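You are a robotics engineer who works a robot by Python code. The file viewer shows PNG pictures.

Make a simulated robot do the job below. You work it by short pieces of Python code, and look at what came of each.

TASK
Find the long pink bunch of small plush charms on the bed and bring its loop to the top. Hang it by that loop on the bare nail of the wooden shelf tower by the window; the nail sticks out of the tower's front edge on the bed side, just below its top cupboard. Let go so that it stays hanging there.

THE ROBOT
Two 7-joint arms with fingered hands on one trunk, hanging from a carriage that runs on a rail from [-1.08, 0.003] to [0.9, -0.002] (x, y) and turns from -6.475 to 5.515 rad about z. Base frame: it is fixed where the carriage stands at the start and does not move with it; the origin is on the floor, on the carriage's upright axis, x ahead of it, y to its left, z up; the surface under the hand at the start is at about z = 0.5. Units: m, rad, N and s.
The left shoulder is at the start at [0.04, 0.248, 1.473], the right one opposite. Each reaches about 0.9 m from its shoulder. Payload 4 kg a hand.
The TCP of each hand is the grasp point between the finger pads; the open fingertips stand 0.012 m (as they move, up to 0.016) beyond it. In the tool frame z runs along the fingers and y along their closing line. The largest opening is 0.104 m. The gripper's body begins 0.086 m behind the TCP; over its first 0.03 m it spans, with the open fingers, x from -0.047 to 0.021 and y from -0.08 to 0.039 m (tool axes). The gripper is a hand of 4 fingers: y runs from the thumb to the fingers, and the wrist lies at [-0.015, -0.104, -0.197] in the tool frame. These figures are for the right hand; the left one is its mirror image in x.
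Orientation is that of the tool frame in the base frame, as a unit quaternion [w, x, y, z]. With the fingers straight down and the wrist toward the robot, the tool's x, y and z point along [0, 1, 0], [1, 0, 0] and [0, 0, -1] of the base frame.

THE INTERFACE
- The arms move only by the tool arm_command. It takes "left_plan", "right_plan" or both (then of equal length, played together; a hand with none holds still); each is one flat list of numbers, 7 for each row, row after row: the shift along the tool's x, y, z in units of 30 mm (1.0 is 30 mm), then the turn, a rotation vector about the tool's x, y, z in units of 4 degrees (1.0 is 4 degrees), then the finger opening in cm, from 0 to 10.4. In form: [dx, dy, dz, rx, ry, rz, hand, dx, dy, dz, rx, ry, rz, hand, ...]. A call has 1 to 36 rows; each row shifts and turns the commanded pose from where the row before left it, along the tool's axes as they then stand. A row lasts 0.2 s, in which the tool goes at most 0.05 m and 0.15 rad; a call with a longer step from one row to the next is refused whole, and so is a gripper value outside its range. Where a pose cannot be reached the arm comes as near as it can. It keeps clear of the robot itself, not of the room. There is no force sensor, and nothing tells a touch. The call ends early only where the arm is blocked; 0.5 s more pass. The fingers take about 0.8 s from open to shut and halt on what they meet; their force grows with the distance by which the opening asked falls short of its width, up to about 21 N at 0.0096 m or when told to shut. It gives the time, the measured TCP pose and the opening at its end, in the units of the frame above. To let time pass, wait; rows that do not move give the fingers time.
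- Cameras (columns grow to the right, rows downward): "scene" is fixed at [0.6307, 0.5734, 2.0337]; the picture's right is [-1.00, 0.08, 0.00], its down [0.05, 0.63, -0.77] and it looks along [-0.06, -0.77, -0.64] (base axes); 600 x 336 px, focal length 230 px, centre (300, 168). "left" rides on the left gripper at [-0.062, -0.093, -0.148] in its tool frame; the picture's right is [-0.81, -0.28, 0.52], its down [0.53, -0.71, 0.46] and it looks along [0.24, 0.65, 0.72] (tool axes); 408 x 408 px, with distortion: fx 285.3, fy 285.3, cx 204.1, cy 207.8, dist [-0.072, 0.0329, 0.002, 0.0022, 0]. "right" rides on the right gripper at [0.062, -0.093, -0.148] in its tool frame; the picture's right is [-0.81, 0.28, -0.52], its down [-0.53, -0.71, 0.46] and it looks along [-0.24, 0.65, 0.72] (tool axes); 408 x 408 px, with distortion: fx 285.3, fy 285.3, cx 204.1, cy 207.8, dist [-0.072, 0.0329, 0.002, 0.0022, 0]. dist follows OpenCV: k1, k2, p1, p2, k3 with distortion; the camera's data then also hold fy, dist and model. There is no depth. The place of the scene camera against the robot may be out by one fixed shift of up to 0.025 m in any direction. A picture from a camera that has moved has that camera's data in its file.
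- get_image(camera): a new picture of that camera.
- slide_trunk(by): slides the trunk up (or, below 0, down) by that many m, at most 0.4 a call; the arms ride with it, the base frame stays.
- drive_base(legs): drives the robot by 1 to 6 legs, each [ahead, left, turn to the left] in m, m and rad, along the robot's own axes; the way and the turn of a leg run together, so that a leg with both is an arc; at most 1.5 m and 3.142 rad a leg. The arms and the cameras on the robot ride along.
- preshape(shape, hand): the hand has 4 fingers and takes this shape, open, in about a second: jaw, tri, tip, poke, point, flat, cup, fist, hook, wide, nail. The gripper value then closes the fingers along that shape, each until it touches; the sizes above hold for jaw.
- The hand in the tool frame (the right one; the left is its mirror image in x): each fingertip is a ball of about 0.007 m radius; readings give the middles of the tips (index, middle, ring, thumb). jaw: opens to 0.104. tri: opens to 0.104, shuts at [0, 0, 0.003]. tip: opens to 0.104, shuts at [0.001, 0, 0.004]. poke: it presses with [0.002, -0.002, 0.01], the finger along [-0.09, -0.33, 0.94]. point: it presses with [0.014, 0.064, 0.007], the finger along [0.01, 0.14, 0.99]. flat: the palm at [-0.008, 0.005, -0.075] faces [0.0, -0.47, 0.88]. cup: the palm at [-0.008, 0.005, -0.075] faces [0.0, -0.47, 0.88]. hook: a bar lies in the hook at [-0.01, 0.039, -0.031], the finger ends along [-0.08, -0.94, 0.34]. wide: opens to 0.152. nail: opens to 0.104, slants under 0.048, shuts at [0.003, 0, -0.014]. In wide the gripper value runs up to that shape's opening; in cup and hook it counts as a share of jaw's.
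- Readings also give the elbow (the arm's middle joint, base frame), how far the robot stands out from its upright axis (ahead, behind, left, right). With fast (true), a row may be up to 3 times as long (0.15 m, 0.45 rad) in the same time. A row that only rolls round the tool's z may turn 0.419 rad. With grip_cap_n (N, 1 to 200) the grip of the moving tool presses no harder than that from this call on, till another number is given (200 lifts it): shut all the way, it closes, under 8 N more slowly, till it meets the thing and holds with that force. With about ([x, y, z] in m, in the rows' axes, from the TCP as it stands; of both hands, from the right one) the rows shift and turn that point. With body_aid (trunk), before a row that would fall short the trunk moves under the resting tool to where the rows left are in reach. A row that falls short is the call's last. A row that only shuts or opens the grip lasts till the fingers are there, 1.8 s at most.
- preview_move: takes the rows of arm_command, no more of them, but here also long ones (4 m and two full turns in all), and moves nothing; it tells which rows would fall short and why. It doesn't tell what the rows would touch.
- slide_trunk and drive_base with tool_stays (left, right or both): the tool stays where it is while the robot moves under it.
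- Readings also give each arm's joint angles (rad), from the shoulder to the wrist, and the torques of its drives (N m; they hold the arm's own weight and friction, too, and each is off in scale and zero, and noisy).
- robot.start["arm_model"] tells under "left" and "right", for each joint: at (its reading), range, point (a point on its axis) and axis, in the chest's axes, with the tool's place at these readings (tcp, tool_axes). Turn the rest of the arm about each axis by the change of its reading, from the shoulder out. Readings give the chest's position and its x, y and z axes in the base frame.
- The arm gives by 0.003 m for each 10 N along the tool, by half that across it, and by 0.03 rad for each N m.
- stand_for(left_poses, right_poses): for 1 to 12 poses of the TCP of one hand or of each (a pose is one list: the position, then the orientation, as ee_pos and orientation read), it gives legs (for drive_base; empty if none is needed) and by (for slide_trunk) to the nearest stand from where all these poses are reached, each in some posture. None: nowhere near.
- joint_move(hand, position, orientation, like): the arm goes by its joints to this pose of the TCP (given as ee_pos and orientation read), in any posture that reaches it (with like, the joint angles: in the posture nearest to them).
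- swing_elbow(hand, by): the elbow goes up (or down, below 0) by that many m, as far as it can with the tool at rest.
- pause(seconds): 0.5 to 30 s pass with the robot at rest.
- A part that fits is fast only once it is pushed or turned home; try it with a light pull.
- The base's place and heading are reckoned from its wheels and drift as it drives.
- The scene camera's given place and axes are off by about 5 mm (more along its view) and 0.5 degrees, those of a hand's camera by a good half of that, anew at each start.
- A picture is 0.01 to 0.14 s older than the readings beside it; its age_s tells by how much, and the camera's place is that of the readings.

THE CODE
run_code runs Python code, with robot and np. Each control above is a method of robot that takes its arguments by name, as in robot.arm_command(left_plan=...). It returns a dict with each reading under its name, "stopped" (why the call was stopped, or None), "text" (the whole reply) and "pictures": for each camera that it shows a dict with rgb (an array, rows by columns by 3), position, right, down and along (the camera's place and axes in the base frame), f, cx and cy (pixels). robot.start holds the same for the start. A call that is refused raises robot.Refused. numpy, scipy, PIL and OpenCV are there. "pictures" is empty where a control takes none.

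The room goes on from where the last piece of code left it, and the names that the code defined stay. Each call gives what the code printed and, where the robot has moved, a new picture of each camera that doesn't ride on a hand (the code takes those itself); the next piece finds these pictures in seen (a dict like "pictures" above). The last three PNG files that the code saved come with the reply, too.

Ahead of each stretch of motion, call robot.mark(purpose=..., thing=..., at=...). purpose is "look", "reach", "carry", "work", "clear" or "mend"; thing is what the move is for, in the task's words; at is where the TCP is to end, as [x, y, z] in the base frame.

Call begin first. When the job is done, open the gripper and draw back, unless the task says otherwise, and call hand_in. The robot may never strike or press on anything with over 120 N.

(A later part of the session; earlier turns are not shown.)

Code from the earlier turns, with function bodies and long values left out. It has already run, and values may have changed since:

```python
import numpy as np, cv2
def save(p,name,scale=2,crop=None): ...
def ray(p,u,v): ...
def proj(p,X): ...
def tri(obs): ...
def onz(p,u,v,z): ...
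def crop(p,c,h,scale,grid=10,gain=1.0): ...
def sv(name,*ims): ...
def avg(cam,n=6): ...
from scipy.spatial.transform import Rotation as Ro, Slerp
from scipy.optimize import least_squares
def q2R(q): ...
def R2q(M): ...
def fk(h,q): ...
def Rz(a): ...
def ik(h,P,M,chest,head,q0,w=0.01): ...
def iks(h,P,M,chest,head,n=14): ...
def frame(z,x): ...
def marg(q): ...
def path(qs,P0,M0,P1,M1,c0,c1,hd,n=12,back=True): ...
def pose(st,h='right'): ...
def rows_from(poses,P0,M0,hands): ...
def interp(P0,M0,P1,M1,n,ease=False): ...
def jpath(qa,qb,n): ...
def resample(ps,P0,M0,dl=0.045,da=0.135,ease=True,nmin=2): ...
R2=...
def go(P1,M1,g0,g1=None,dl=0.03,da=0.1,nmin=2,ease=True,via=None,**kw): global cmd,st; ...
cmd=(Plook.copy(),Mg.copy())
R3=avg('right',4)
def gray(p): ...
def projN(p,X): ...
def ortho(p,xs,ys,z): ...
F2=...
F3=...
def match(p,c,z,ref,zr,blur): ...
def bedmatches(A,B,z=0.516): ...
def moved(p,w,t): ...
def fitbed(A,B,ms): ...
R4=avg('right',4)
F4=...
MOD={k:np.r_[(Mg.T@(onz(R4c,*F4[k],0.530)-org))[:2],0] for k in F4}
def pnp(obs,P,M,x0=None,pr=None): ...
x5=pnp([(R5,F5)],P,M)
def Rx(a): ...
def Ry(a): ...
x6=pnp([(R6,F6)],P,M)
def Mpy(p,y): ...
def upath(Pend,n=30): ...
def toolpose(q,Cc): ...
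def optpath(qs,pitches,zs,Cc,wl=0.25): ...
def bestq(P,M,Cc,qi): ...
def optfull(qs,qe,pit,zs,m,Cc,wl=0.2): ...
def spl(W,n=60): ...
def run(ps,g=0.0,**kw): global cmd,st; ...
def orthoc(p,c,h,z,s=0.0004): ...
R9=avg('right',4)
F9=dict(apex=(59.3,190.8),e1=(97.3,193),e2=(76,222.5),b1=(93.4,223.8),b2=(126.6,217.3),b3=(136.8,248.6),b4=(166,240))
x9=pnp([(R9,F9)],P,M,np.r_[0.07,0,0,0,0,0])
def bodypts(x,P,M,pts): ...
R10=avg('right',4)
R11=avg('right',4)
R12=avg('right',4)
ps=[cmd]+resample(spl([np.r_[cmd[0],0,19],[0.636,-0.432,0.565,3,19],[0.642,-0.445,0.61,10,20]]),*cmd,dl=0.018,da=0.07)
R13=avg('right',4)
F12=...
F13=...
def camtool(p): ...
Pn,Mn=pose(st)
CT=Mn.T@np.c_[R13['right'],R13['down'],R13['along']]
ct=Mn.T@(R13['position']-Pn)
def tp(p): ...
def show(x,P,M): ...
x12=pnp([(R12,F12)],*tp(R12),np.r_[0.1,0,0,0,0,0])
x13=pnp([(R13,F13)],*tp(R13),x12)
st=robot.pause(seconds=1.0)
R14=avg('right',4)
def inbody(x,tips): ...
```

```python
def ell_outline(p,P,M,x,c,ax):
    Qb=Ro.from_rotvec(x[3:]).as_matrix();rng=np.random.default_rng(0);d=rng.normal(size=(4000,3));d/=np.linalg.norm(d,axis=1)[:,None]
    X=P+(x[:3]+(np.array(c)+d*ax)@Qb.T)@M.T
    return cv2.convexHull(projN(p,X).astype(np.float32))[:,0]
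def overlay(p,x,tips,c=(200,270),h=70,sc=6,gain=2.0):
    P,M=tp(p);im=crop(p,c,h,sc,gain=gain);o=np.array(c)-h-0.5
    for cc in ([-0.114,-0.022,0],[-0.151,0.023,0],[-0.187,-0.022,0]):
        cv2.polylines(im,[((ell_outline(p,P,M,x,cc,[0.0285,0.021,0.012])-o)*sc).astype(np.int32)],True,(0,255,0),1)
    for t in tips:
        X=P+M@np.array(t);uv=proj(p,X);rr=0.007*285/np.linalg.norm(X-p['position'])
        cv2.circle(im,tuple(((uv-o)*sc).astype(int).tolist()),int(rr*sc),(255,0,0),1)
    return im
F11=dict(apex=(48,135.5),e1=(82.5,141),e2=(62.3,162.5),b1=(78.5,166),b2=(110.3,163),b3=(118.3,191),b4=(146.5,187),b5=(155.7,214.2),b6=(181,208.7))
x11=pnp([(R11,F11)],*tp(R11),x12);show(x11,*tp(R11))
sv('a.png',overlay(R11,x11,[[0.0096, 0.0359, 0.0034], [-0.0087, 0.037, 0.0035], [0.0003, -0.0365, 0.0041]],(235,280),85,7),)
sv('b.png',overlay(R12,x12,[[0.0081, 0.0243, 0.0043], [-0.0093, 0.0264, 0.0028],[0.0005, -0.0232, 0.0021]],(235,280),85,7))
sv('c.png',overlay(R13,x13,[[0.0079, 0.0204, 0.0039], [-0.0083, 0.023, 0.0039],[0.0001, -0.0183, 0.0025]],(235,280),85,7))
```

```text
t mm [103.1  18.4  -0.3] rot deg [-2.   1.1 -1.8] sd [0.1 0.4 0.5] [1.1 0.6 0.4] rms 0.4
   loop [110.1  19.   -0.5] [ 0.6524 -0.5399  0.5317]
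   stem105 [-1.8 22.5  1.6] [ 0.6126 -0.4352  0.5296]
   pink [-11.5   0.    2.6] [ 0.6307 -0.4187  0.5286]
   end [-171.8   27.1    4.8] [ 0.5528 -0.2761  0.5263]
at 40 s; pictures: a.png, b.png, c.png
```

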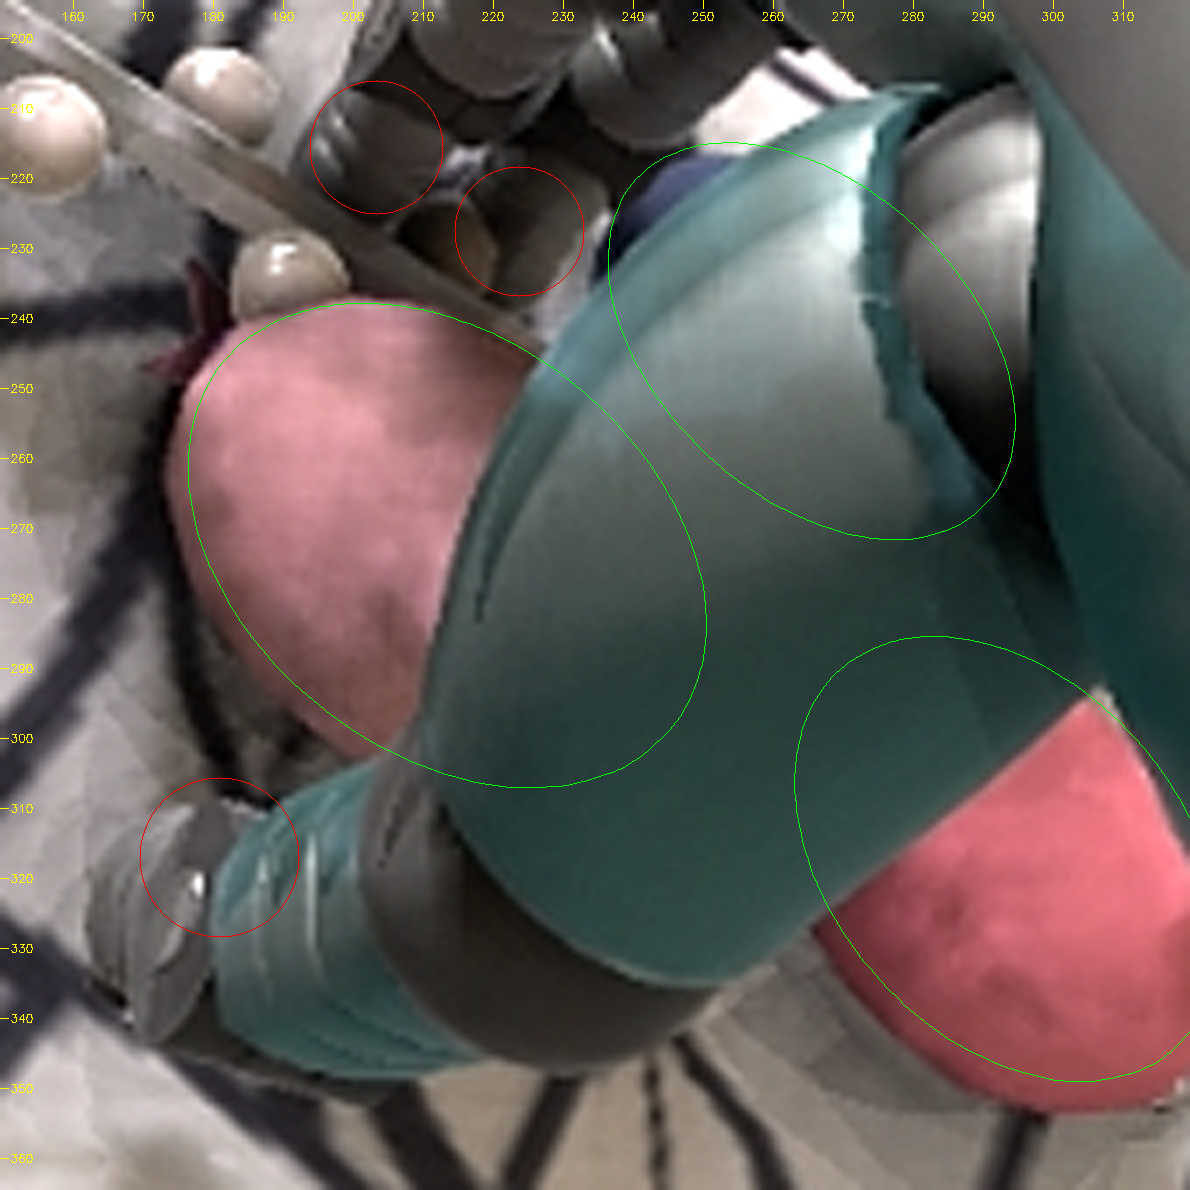

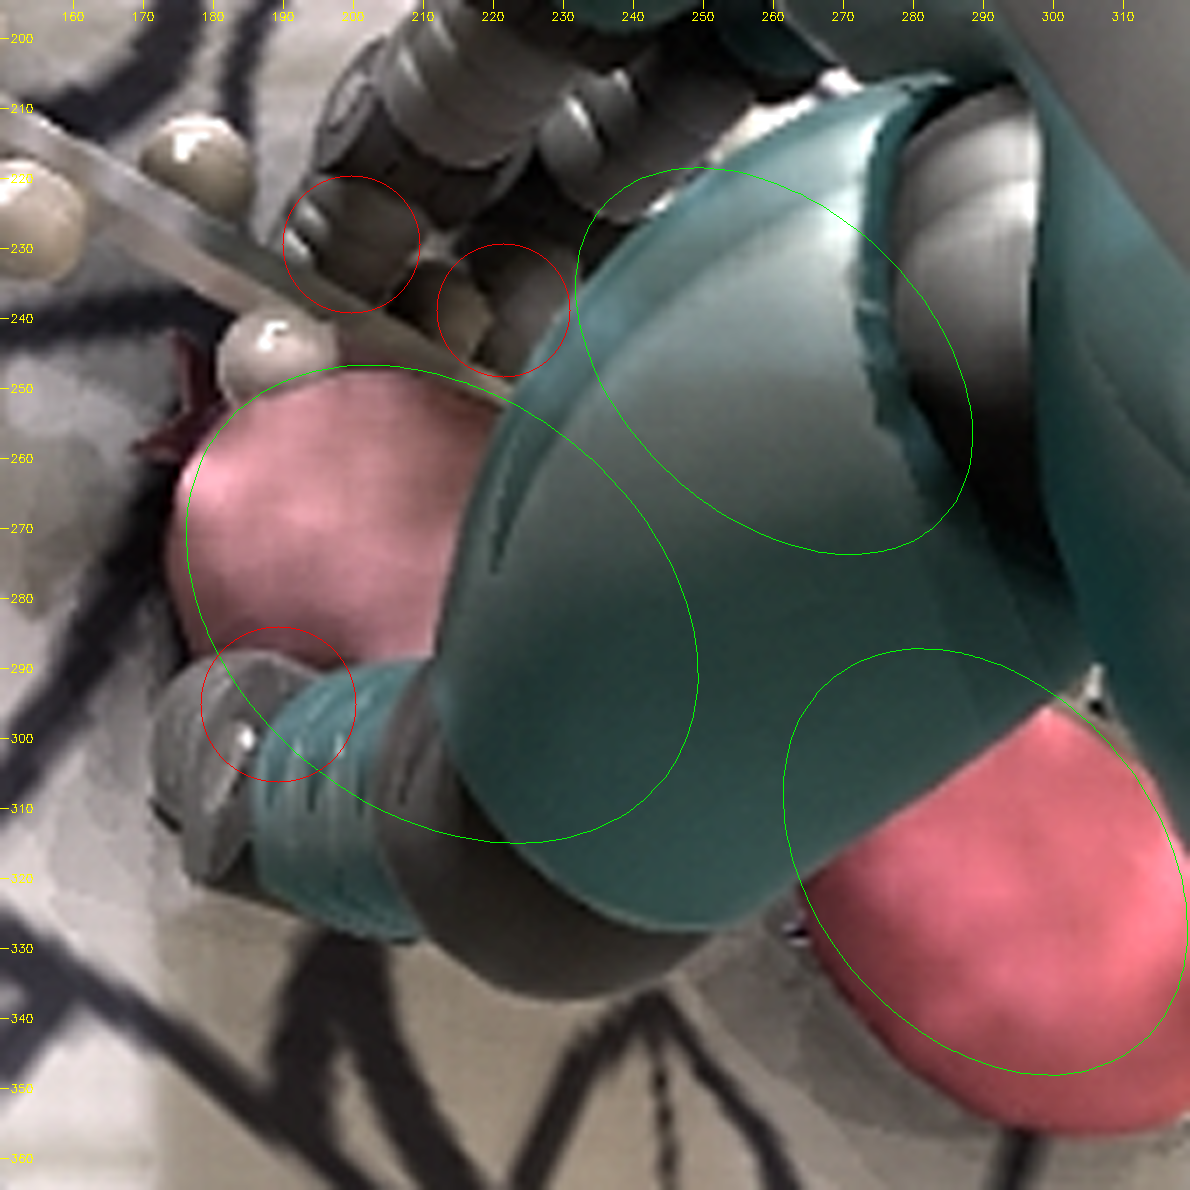

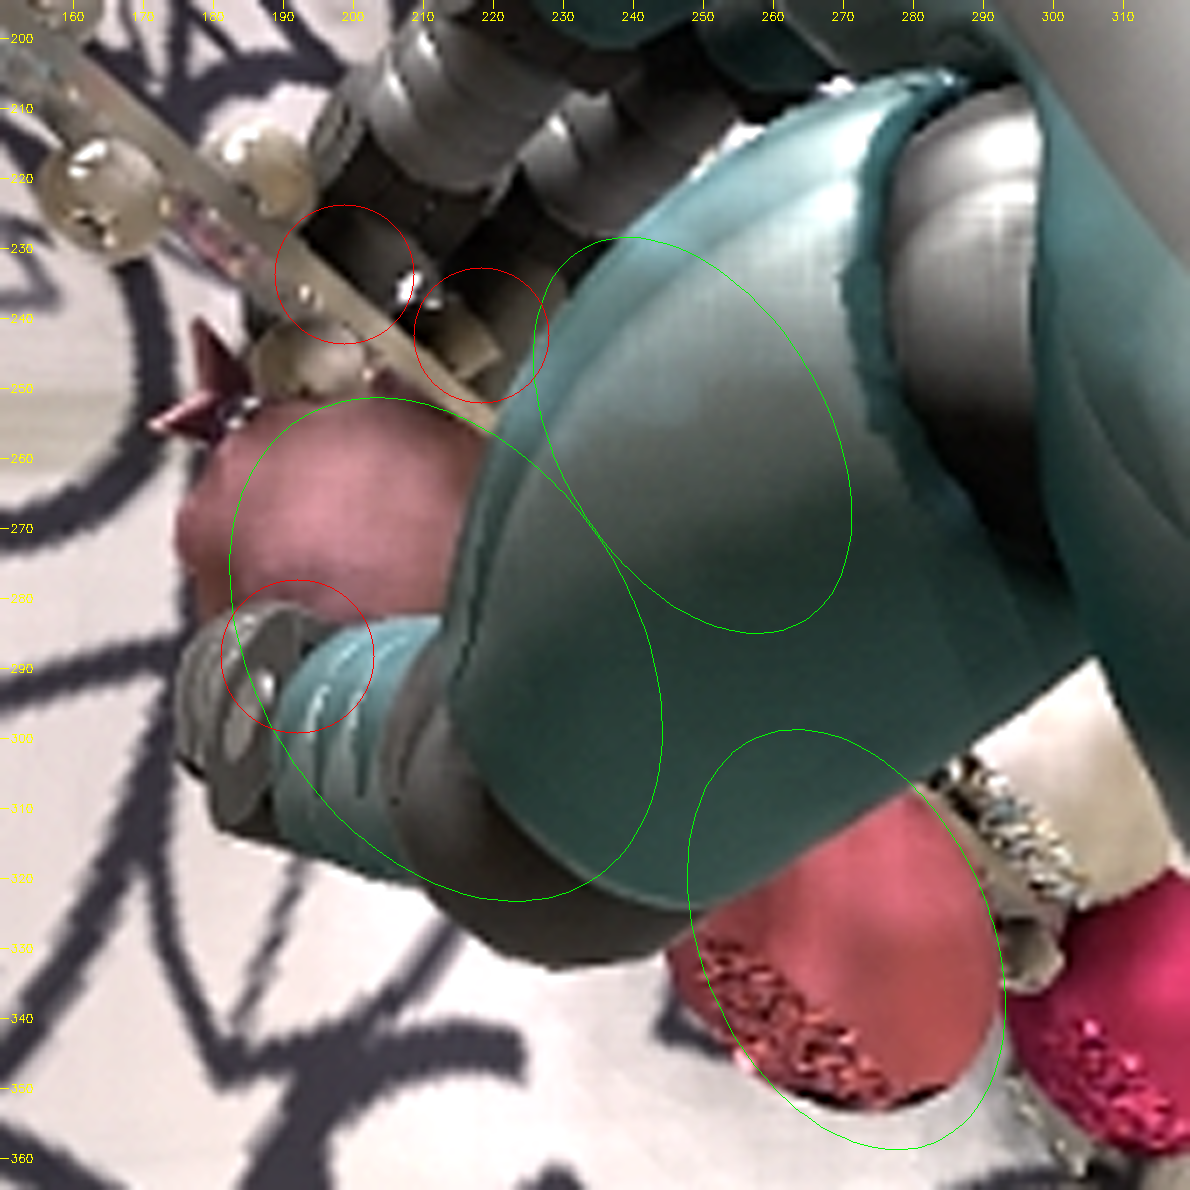

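```python
Pd=np.array([0.621,-0.392,0.5325])
robot.mark(purpose='mend',thing='pink bunch of plush charms, laid down for a pinch under its loop',at=Pd.tolist())
ps=resample(spl([np.r_[cmd[0],10,20],[0.633,-0.424,0.565,3,19],np.r_[Pd,0,19]]),*cmd,dl=0.018,da=0.07)
g=[1.8]*len(ps)+[3.5,5.0,6.0,6.0]
ps=ps+[ps[-1]]*4
run(ps,g)
R15=avg('right',4);save(R15,'r.png',3)
sv('b.png',orthoc(R15,(0.6,-0.42),(0.1,0.13),0.530,0.0003))
```

```text
stopped None rows 12 pos [ 0.6214 -0.3937  0.532 ] err [ 0.0004 -0.0017 -0.0005] [-0.41  0.01 -0.04] w 0.058 q [0.843, 0.178, -2.005, 1.002, -2.073, 1.433, -0.019] [[0.0077, 0.0378, 0.0045], [-0.0094, 0.037, 0.004], [-0.0253, -0.006, -0.0564], [-0.0001, -0.038, 0.0022]]
at 44 s; pictures: scene, r.png, b.png
```

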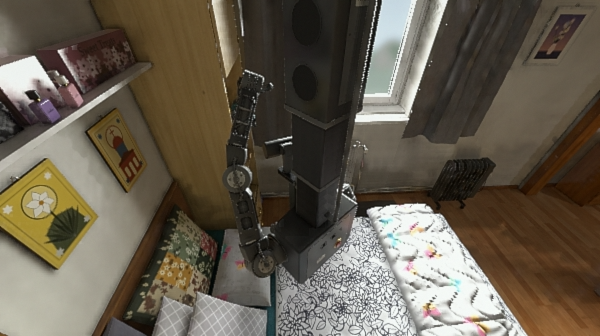

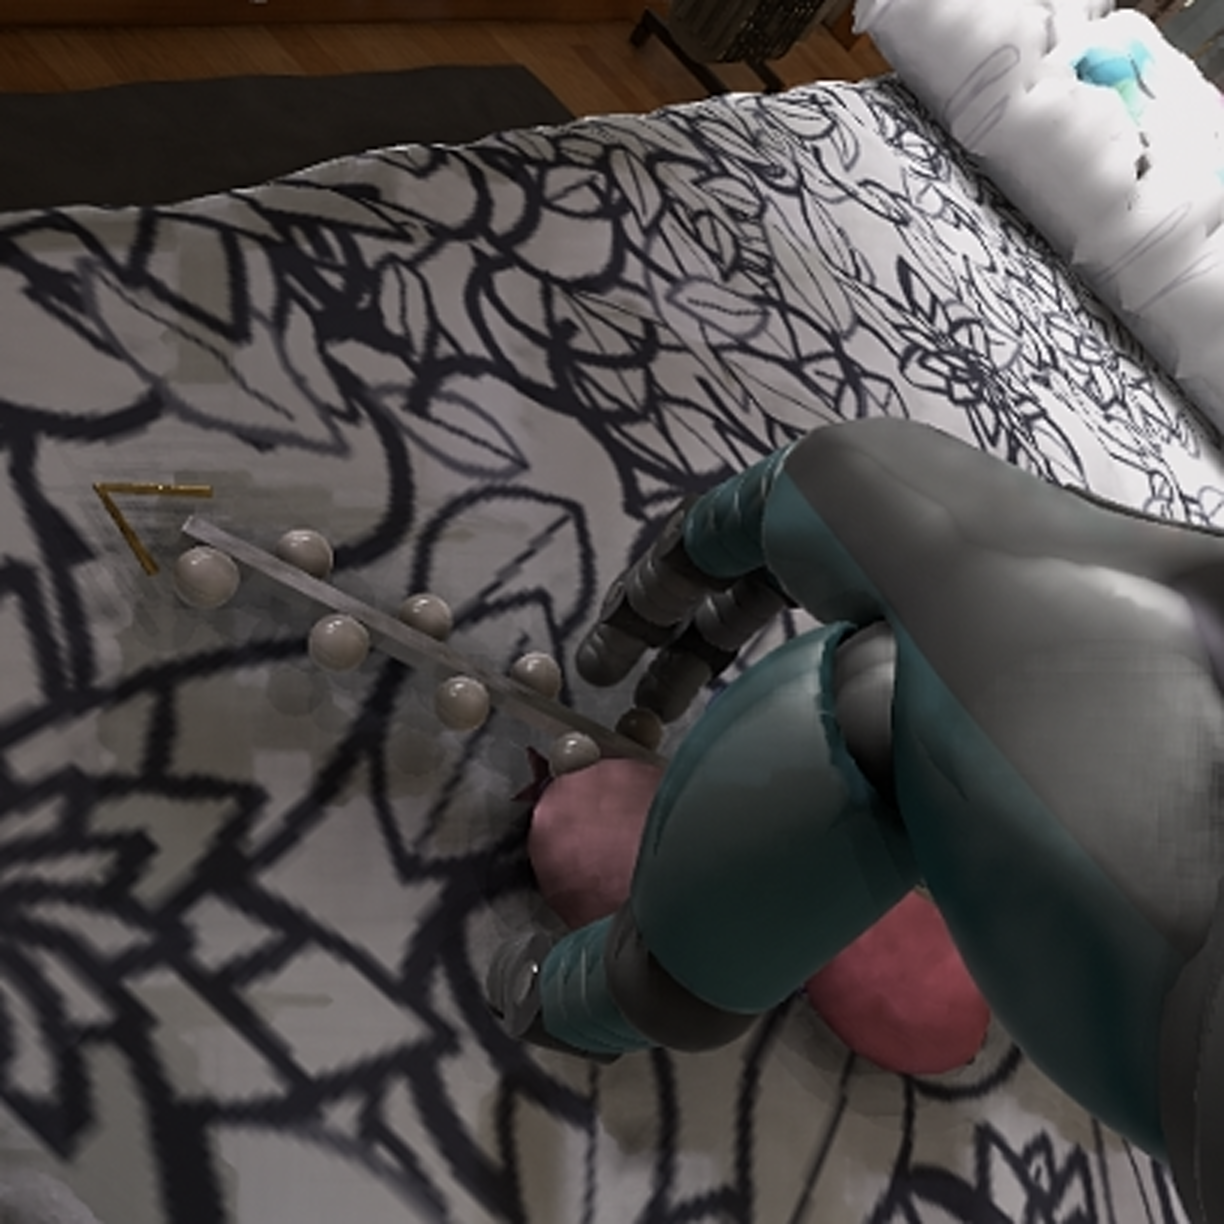

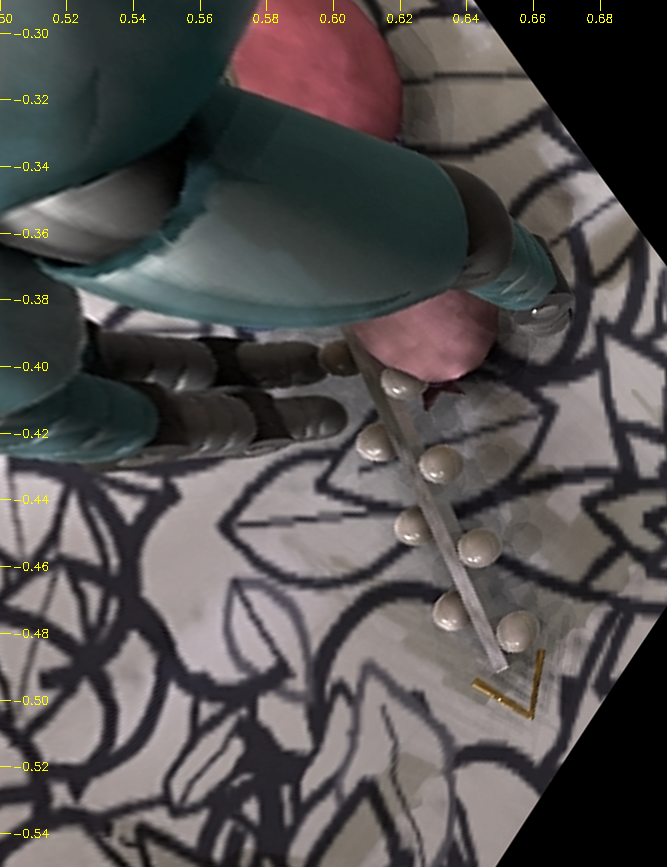

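```python
def refine_pearl(p,uv,r):
    # circle/ellipse centre from edge strength
    g=cv2.GaussianBlur(p['rgb'].astype(np.float32),(0,0),0.6)
    gx=cv2.Sobel(g,cv2.CV_32F,1,0);gy=cv2.Sobel(g,cv2.CV_32F,0,1)
    th=np.linspace(0,2*np.pi,72,endpoint=False);best=(-1,)
    for du in np.arange(-1.5,1.6,0.25):
        for dv in np.arange(-1.5,1.6,0.25):
            for rr in r+np.arange(-1,1.1,0.25):
                U=(uv[0]+du+rr*np.cos(th)).astype(np.float32)[None];V=(uv[1]+dv+rr*np.sin(th)).astype(np.float32)[None]
                s=np.minimum(np.abs(cv2.remap(gx,U,V,1)[0].mean(1)*np.cos(th)+cv2.remap(gy,U,V,1)[0].mean(1)*np.sin(th)),90).mean()
                if s>best[0]: best=(s,uv[0]+du,uv[1]+dv,rr)
    return best[1:]
F10=dict(apex=(42,171.3),e1=(72.7,174),e2=(54.6,195),b1=(68,197.7),b2=(96,194),b3=(102.8,219),b4=(127.8,213.3),b5=(135.5,237.8),b6=(158.3,232.3))
F15=dict(apex=(31.5,161.8),e1=(70.2,163.6),e2=(50.3,190.8),b1=(68.7,192),b2=(101.3,185),b3=(112.7,213.8),b4=(141.7,205.5),b5=(153.8,233.8),b6=(178.3,225.2))
F9.update(b5=(176.8,271.8),b6=(202.6,261.8))
def mark(p,F,c,h,sc):
    im=crop(p,c,h,sc,gain=1.8);o=np.array(c)-h-0.5
    for k,uv in F.items(): cv2.drawMarker(im,tuple(((np.array(uv)-o)*sc).astype(int).tolist()),(255,0,0),cv2.MARKER_CROSS,9,1)
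    return im
sv('a.png',mark(R15,F15,(108,195),85,8));sv('b.png',mark(R10,F10,(100,205),70,8));sv('c.png',mark(R11,F11,(115,175),80,8))
def model(m):
    D=dict(apex=[m[0],0,0],e1=[m[1],m[2],0],e2=[m[1],-m[2],0])
    for k in range(6): D['b%d'%(k+1)]=[-0.007-k*m[3],m[4]*(1 if k%2 else -1),m[5]]
    return {k:np.array(v) for k,v in D.items()}
sets=[[(R2,F2),(R3,F3),(R4,F4)],[(R9,F9),(R10,F10),(R11,F11)],[(R15,F15)]]
def bundle(sets,init):
    nimg=sum(len(s) for s in sets)
    def f(v):
        D=model(v[:6]);r=[v[5:6]/0.001];j=0;z=v[6];tilt=v[7:9];o=9+3*len(sets)
        for i,s in enumerate(sets):
            x,y,yaw=v[9+3*i:12+3*i];Qb=Mpy(0,yaw)@Ro.from_rotvec([tilt[0],tilt[1],0]).as_matrix()
            for p,F in s:
                c=v[o+6*j:o+6*j+6];j+=1;ks=[k for k in F if k in D]
                X=np.array([[x,y,z]+Qb@D[k] for k in ks])
                r+=[((projN(moved(p,c[:3],c[3:]),X)-np.array([F[k] for k in ks]))/0.4).ravel(),c[:3]/0.002,c[3:]/0.0008]
        return np.concatenate(r)
    s=least_squares(f,np.r_[0.0177,0.0005,0.011,0.0138,0.007,0,0.53,0,0,np.ravel(init),np.zeros(6*nimg)],x_scale='jac')
    sd=np.sqrt(np.diag(np.linalg.inv(s.jac.T@s.jac)));n=9+3*len(sets)
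    print(s.x[:n].round(5),sd[:9].round(5),np.std(s.fun));return s.x
v=bundle(sets,[[0.515,-0.241,0],[0.649,-0.534,19],[0.651,-0.49,24]])
```

```text
[ 0.018   0.001   0.011   0.0138  0.0072 -0.0005  0.5304 -0.0392  0.0125
  0.515  -0.2403 -0.4196  0.6488 -0.5335 19.2125  0.6521 -0.4884 25.072 ] [0.0003 0.0001 0.0002 0.0002 0.0001 0.0002 0.0021 0.022  0.0073] 0.6206753316323117
at 44 s; pictures: a.png, b.png, c.png
```

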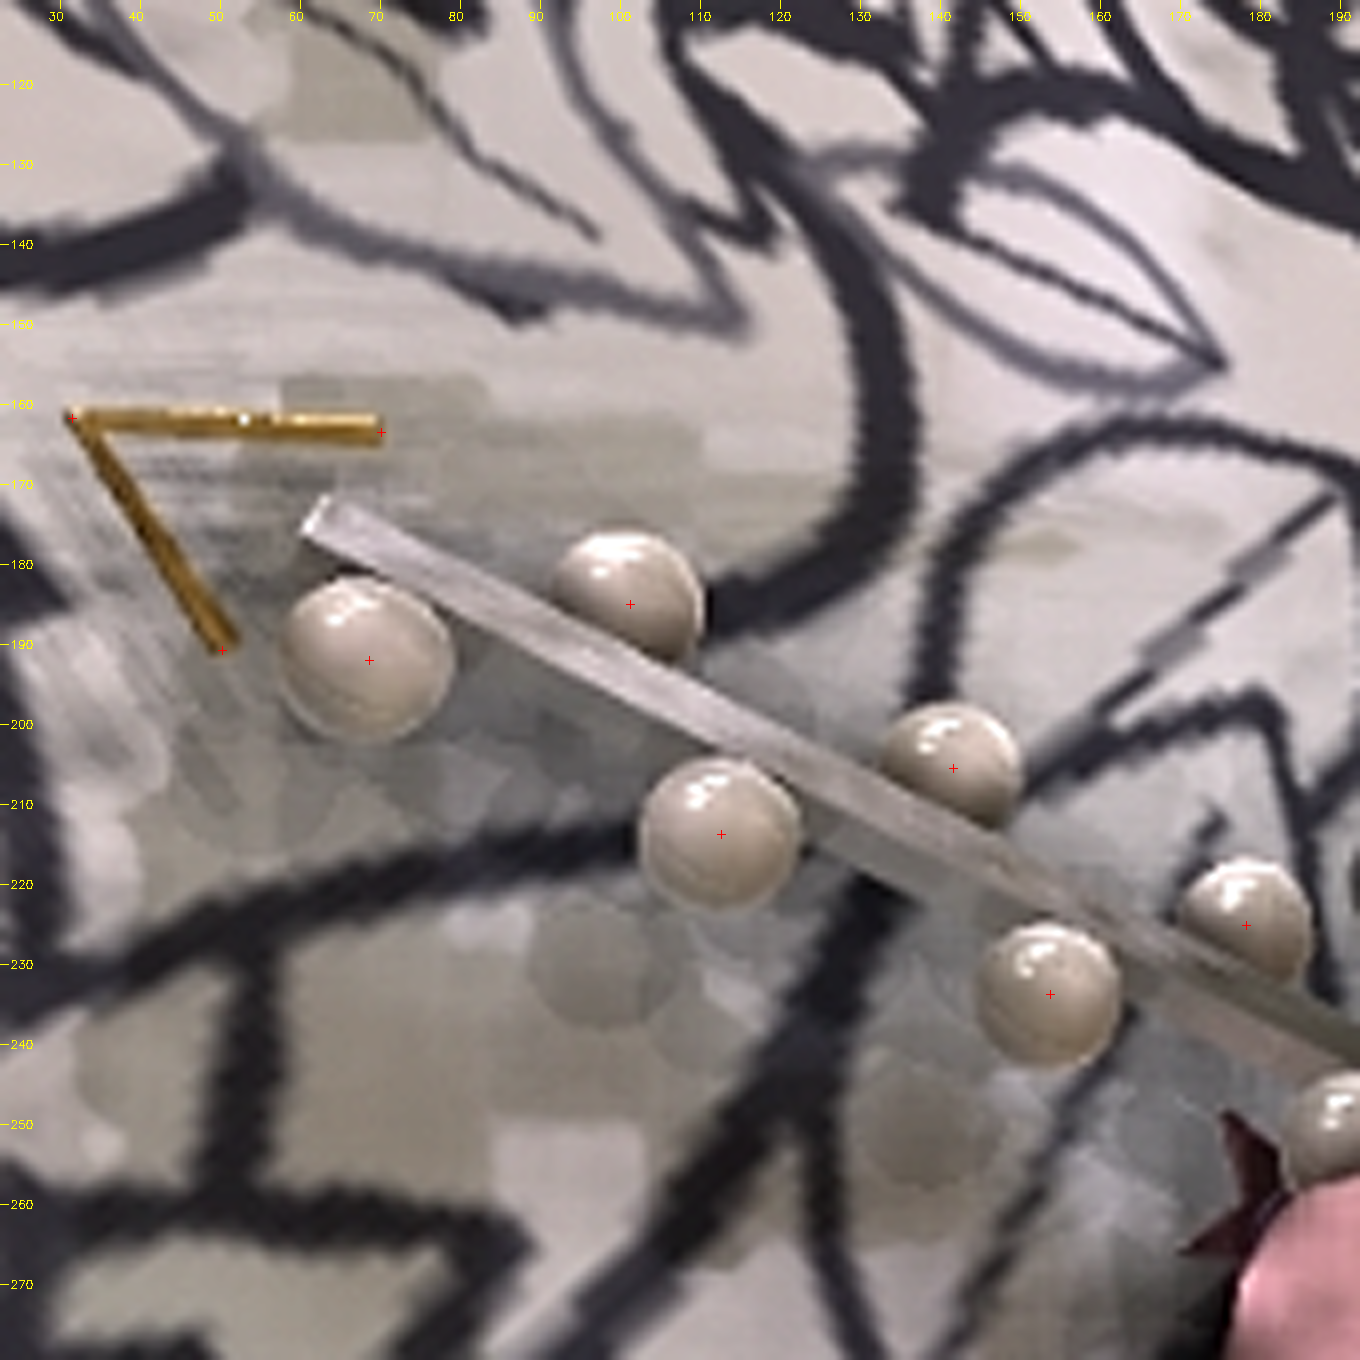

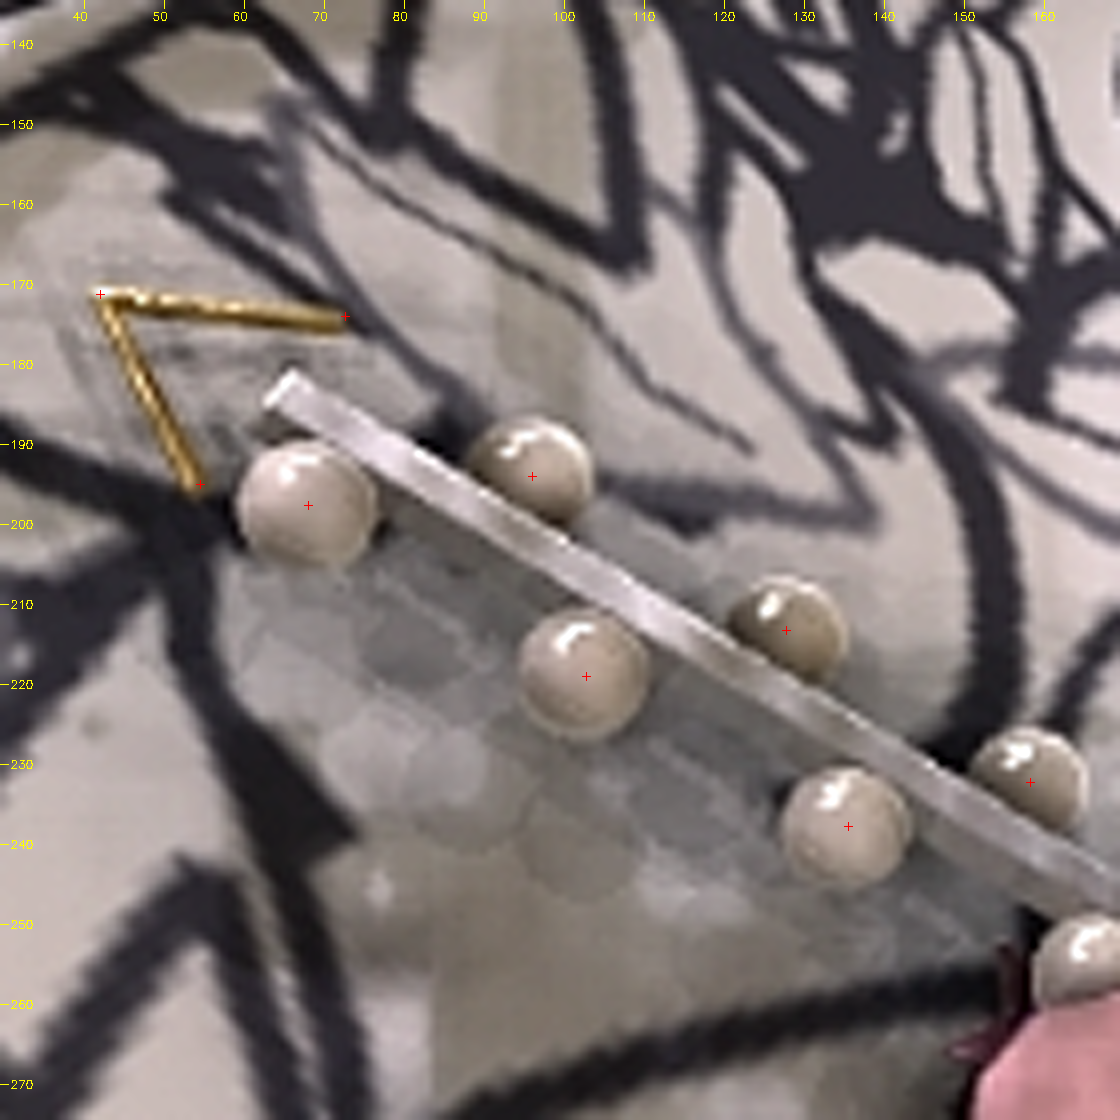

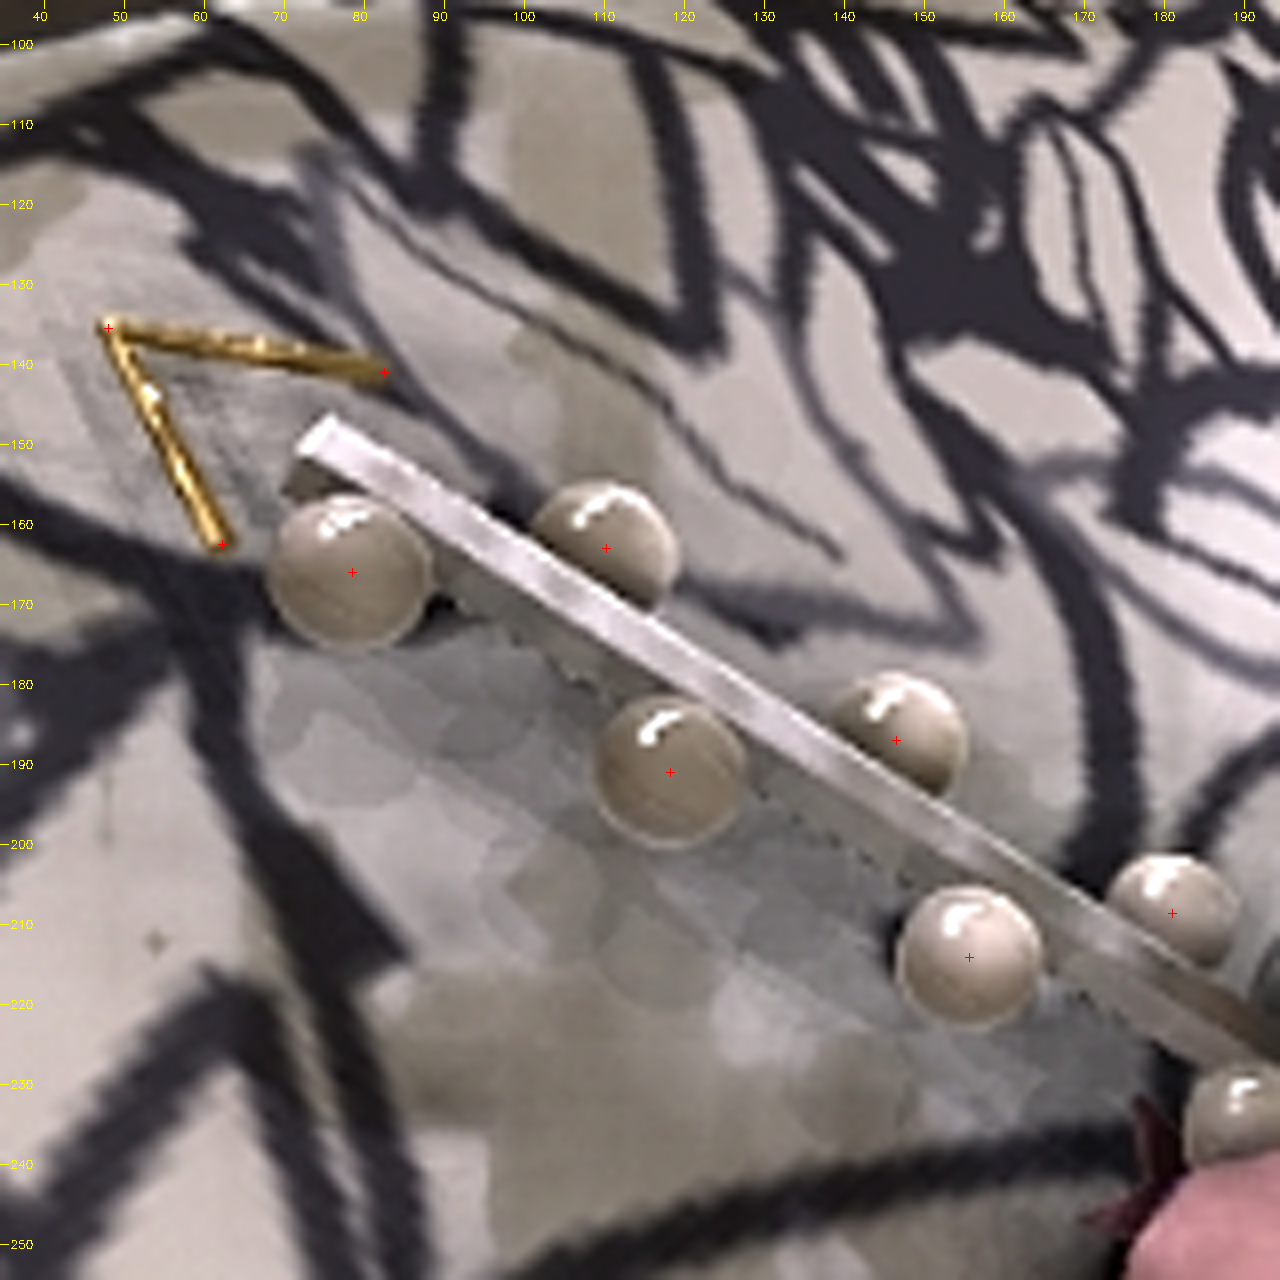

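```python
MOD=model(v[:6]);MOD['stem']=np.array([0,0,0.])
Mg3=Mpy(0,25);Pg3=np.array([0.6373,-0.4560,0.5335])
robot.mark(purpose='reach',thing='stem of the pink bunch, just under its loop',at=Pg3.tolist())
go([Pg3[0],Pg3[1],0.562],Mg3,6.0,7.0,dl=0.022,nmin=5,via=[(np.array([0.624,-0.402,0.556]),Mpy(0,20))])
st=robot.preshape(shape='tip',hand='right')
print(st['right_width'],st['right_fingertips'],st['right_ee_pos'])
R16=avg('right',4)
def predF(p,X0,yaw):
    Qb=Mpy(0,yaw)@Ro.from_rotvec([v[7],v[8],0]).as_matrix()
    return {k:tuple(projN(p,(np.array(X0)+Qb@MOD[k])[None])[0]) for k in MOD if k!='stem'}
F16p=predF(R16,[0.6521,-0.4884,0.5304],25.07);print({k:np.round(a,1) for k,a in F16p.items()})
sv('a.png',mark(R16,F16p,(165,270),65,10));save(R16,'r.png',2)
```

```text
stopped None rows 6 pos [ 0.6374 -0.4577  0.563 ] err [ 0.0001 -0.0017  0.001 ] [ 0.1  -0.06  0.07] w 0.0662 q [0.937, 0.225, -2.007, 1.004, -2.07, 1.428, -0.195]
0.0902 [[0.0007, 0.0587, 0.002], [-0.009, -0.0027, -0.0451], [-0.025, -0.007, -0.0549], [0.0002, -0.0591, 0.0008]] [0.6374, -0.4572, 0.5629]
{'apex': array([116.6, 239.1]), 'e1': array([144.6, 239. ]), 'e2': array([131. , 265.2]), 'b1': array([143.9, 265.9]), 'b2': array([168.4, 258.3]), 'b3': array([177.3, 284.8]), 'b4': array([199.2, 276.3]), 'b5': array([208.5, 302.3]), 'b6': array([228. , 293.1])}
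at 48 s; pictures: scene, a.png, r.png
```

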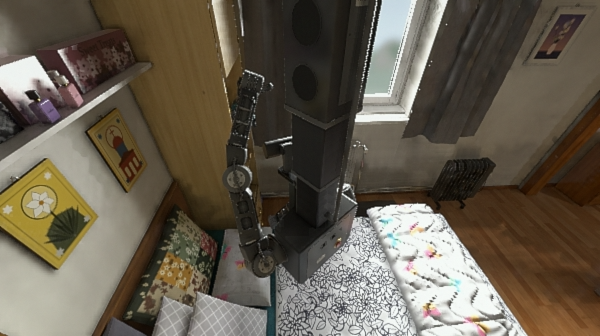

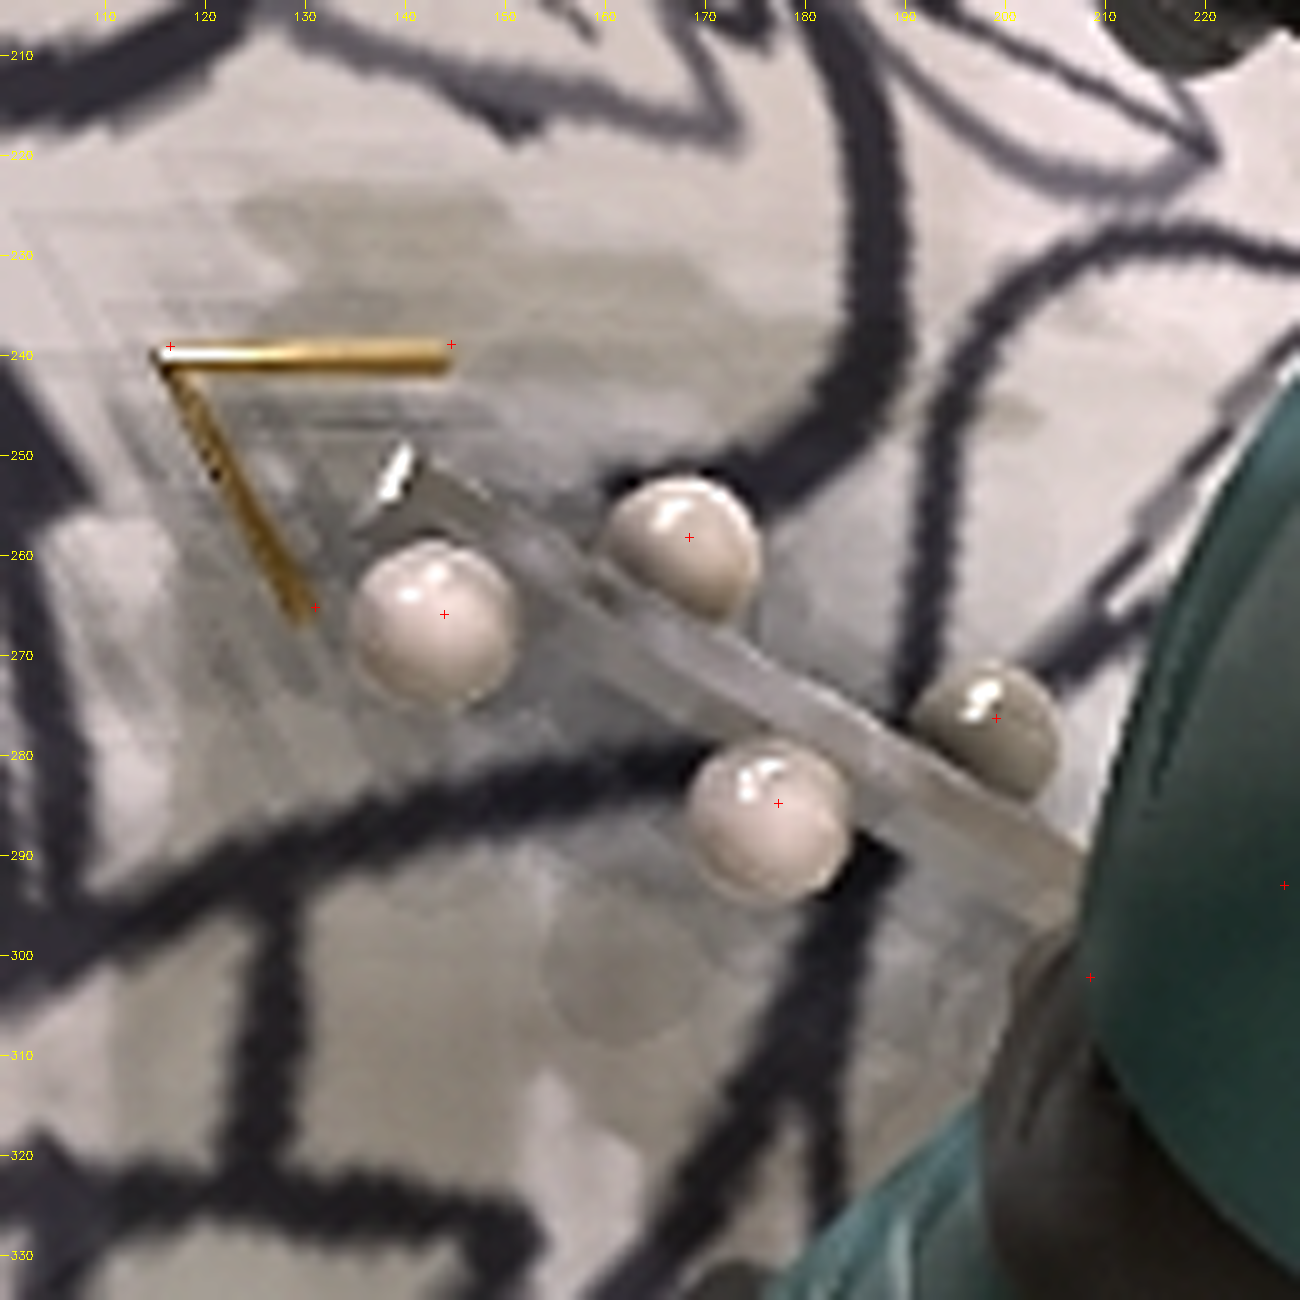

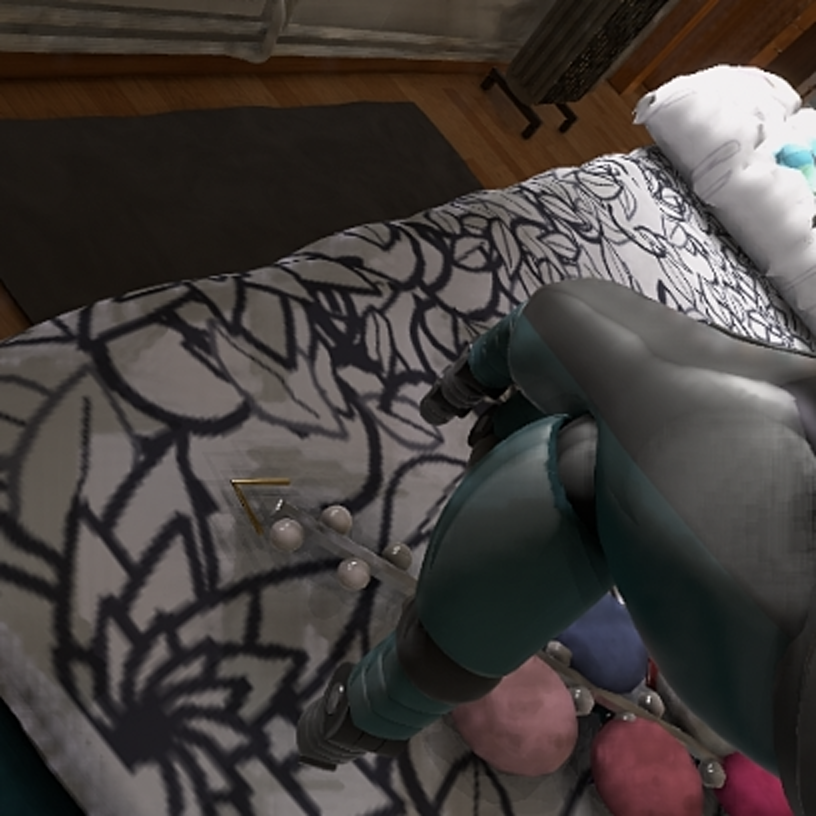

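```python
Pg3=np.array([0.6377,-0.4552,0.5333])
ps=[(np.array([Pg3[0],Pg3[1],z]),Mg3) for z in (0.559,0.553,0.546,0.539,0.535,Pg3[2])]
run(ps,[7.0,4.5,3.0,2.2,2.0,2.0])
R17=avg('right',4)
F17p=predF(R17,[0.6526,-0.4884,0.5300],25.07);print({k:np.round(a,1) for k,a in F17p.items()})
im=mark(R17,F17p,(178,248),55,12);P,M=tp(R17);o=np.array([178,248])-55.5
for t in st['right_fingertips']:
    X=P+M@np.array(t);uv=proj(R17,X);rr=0.007*285/np.linalg.norm(X-R17['position'])
    cv2.circle(im,tuple(((uv-o)*12).astype(int).tolist()),int(rr*12),(255,0,0),1)
sv('a.png',im)
```

```text
stopped None rows 6 pos [ 0.6369 -0.4557  0.5328] err [-0.0008 -0.0005 -0.0005] [ 0.1  -0.06 -0.09] w 0.02 q [0.871, 0.147, -2.011, 0.829, -2.073, 1.365, -0.248] [[0.0002, 0.0158, 0.0041], [-0.0083, -0.0036, -0.0478], [-0.0249, -0.0066, -0.0555], [-0.0003, -0.0178, 0.0025]]
{'apex': array([126.6, 219.9]), 'e1': array([157.7, 220.9]), 'e2': array([143.1, 249.3]), 'b1': array([157.5, 250.5]), 'b2': array([184.2, 242.9]), 'b3': array([194.6, 272.4]), 'b4': array([218.1, 263.7]), 'b5': array([228.9, 292.5]), 'b6': array([249.4, 282.8])}
at 52 s; pictures: scene, a.png
```

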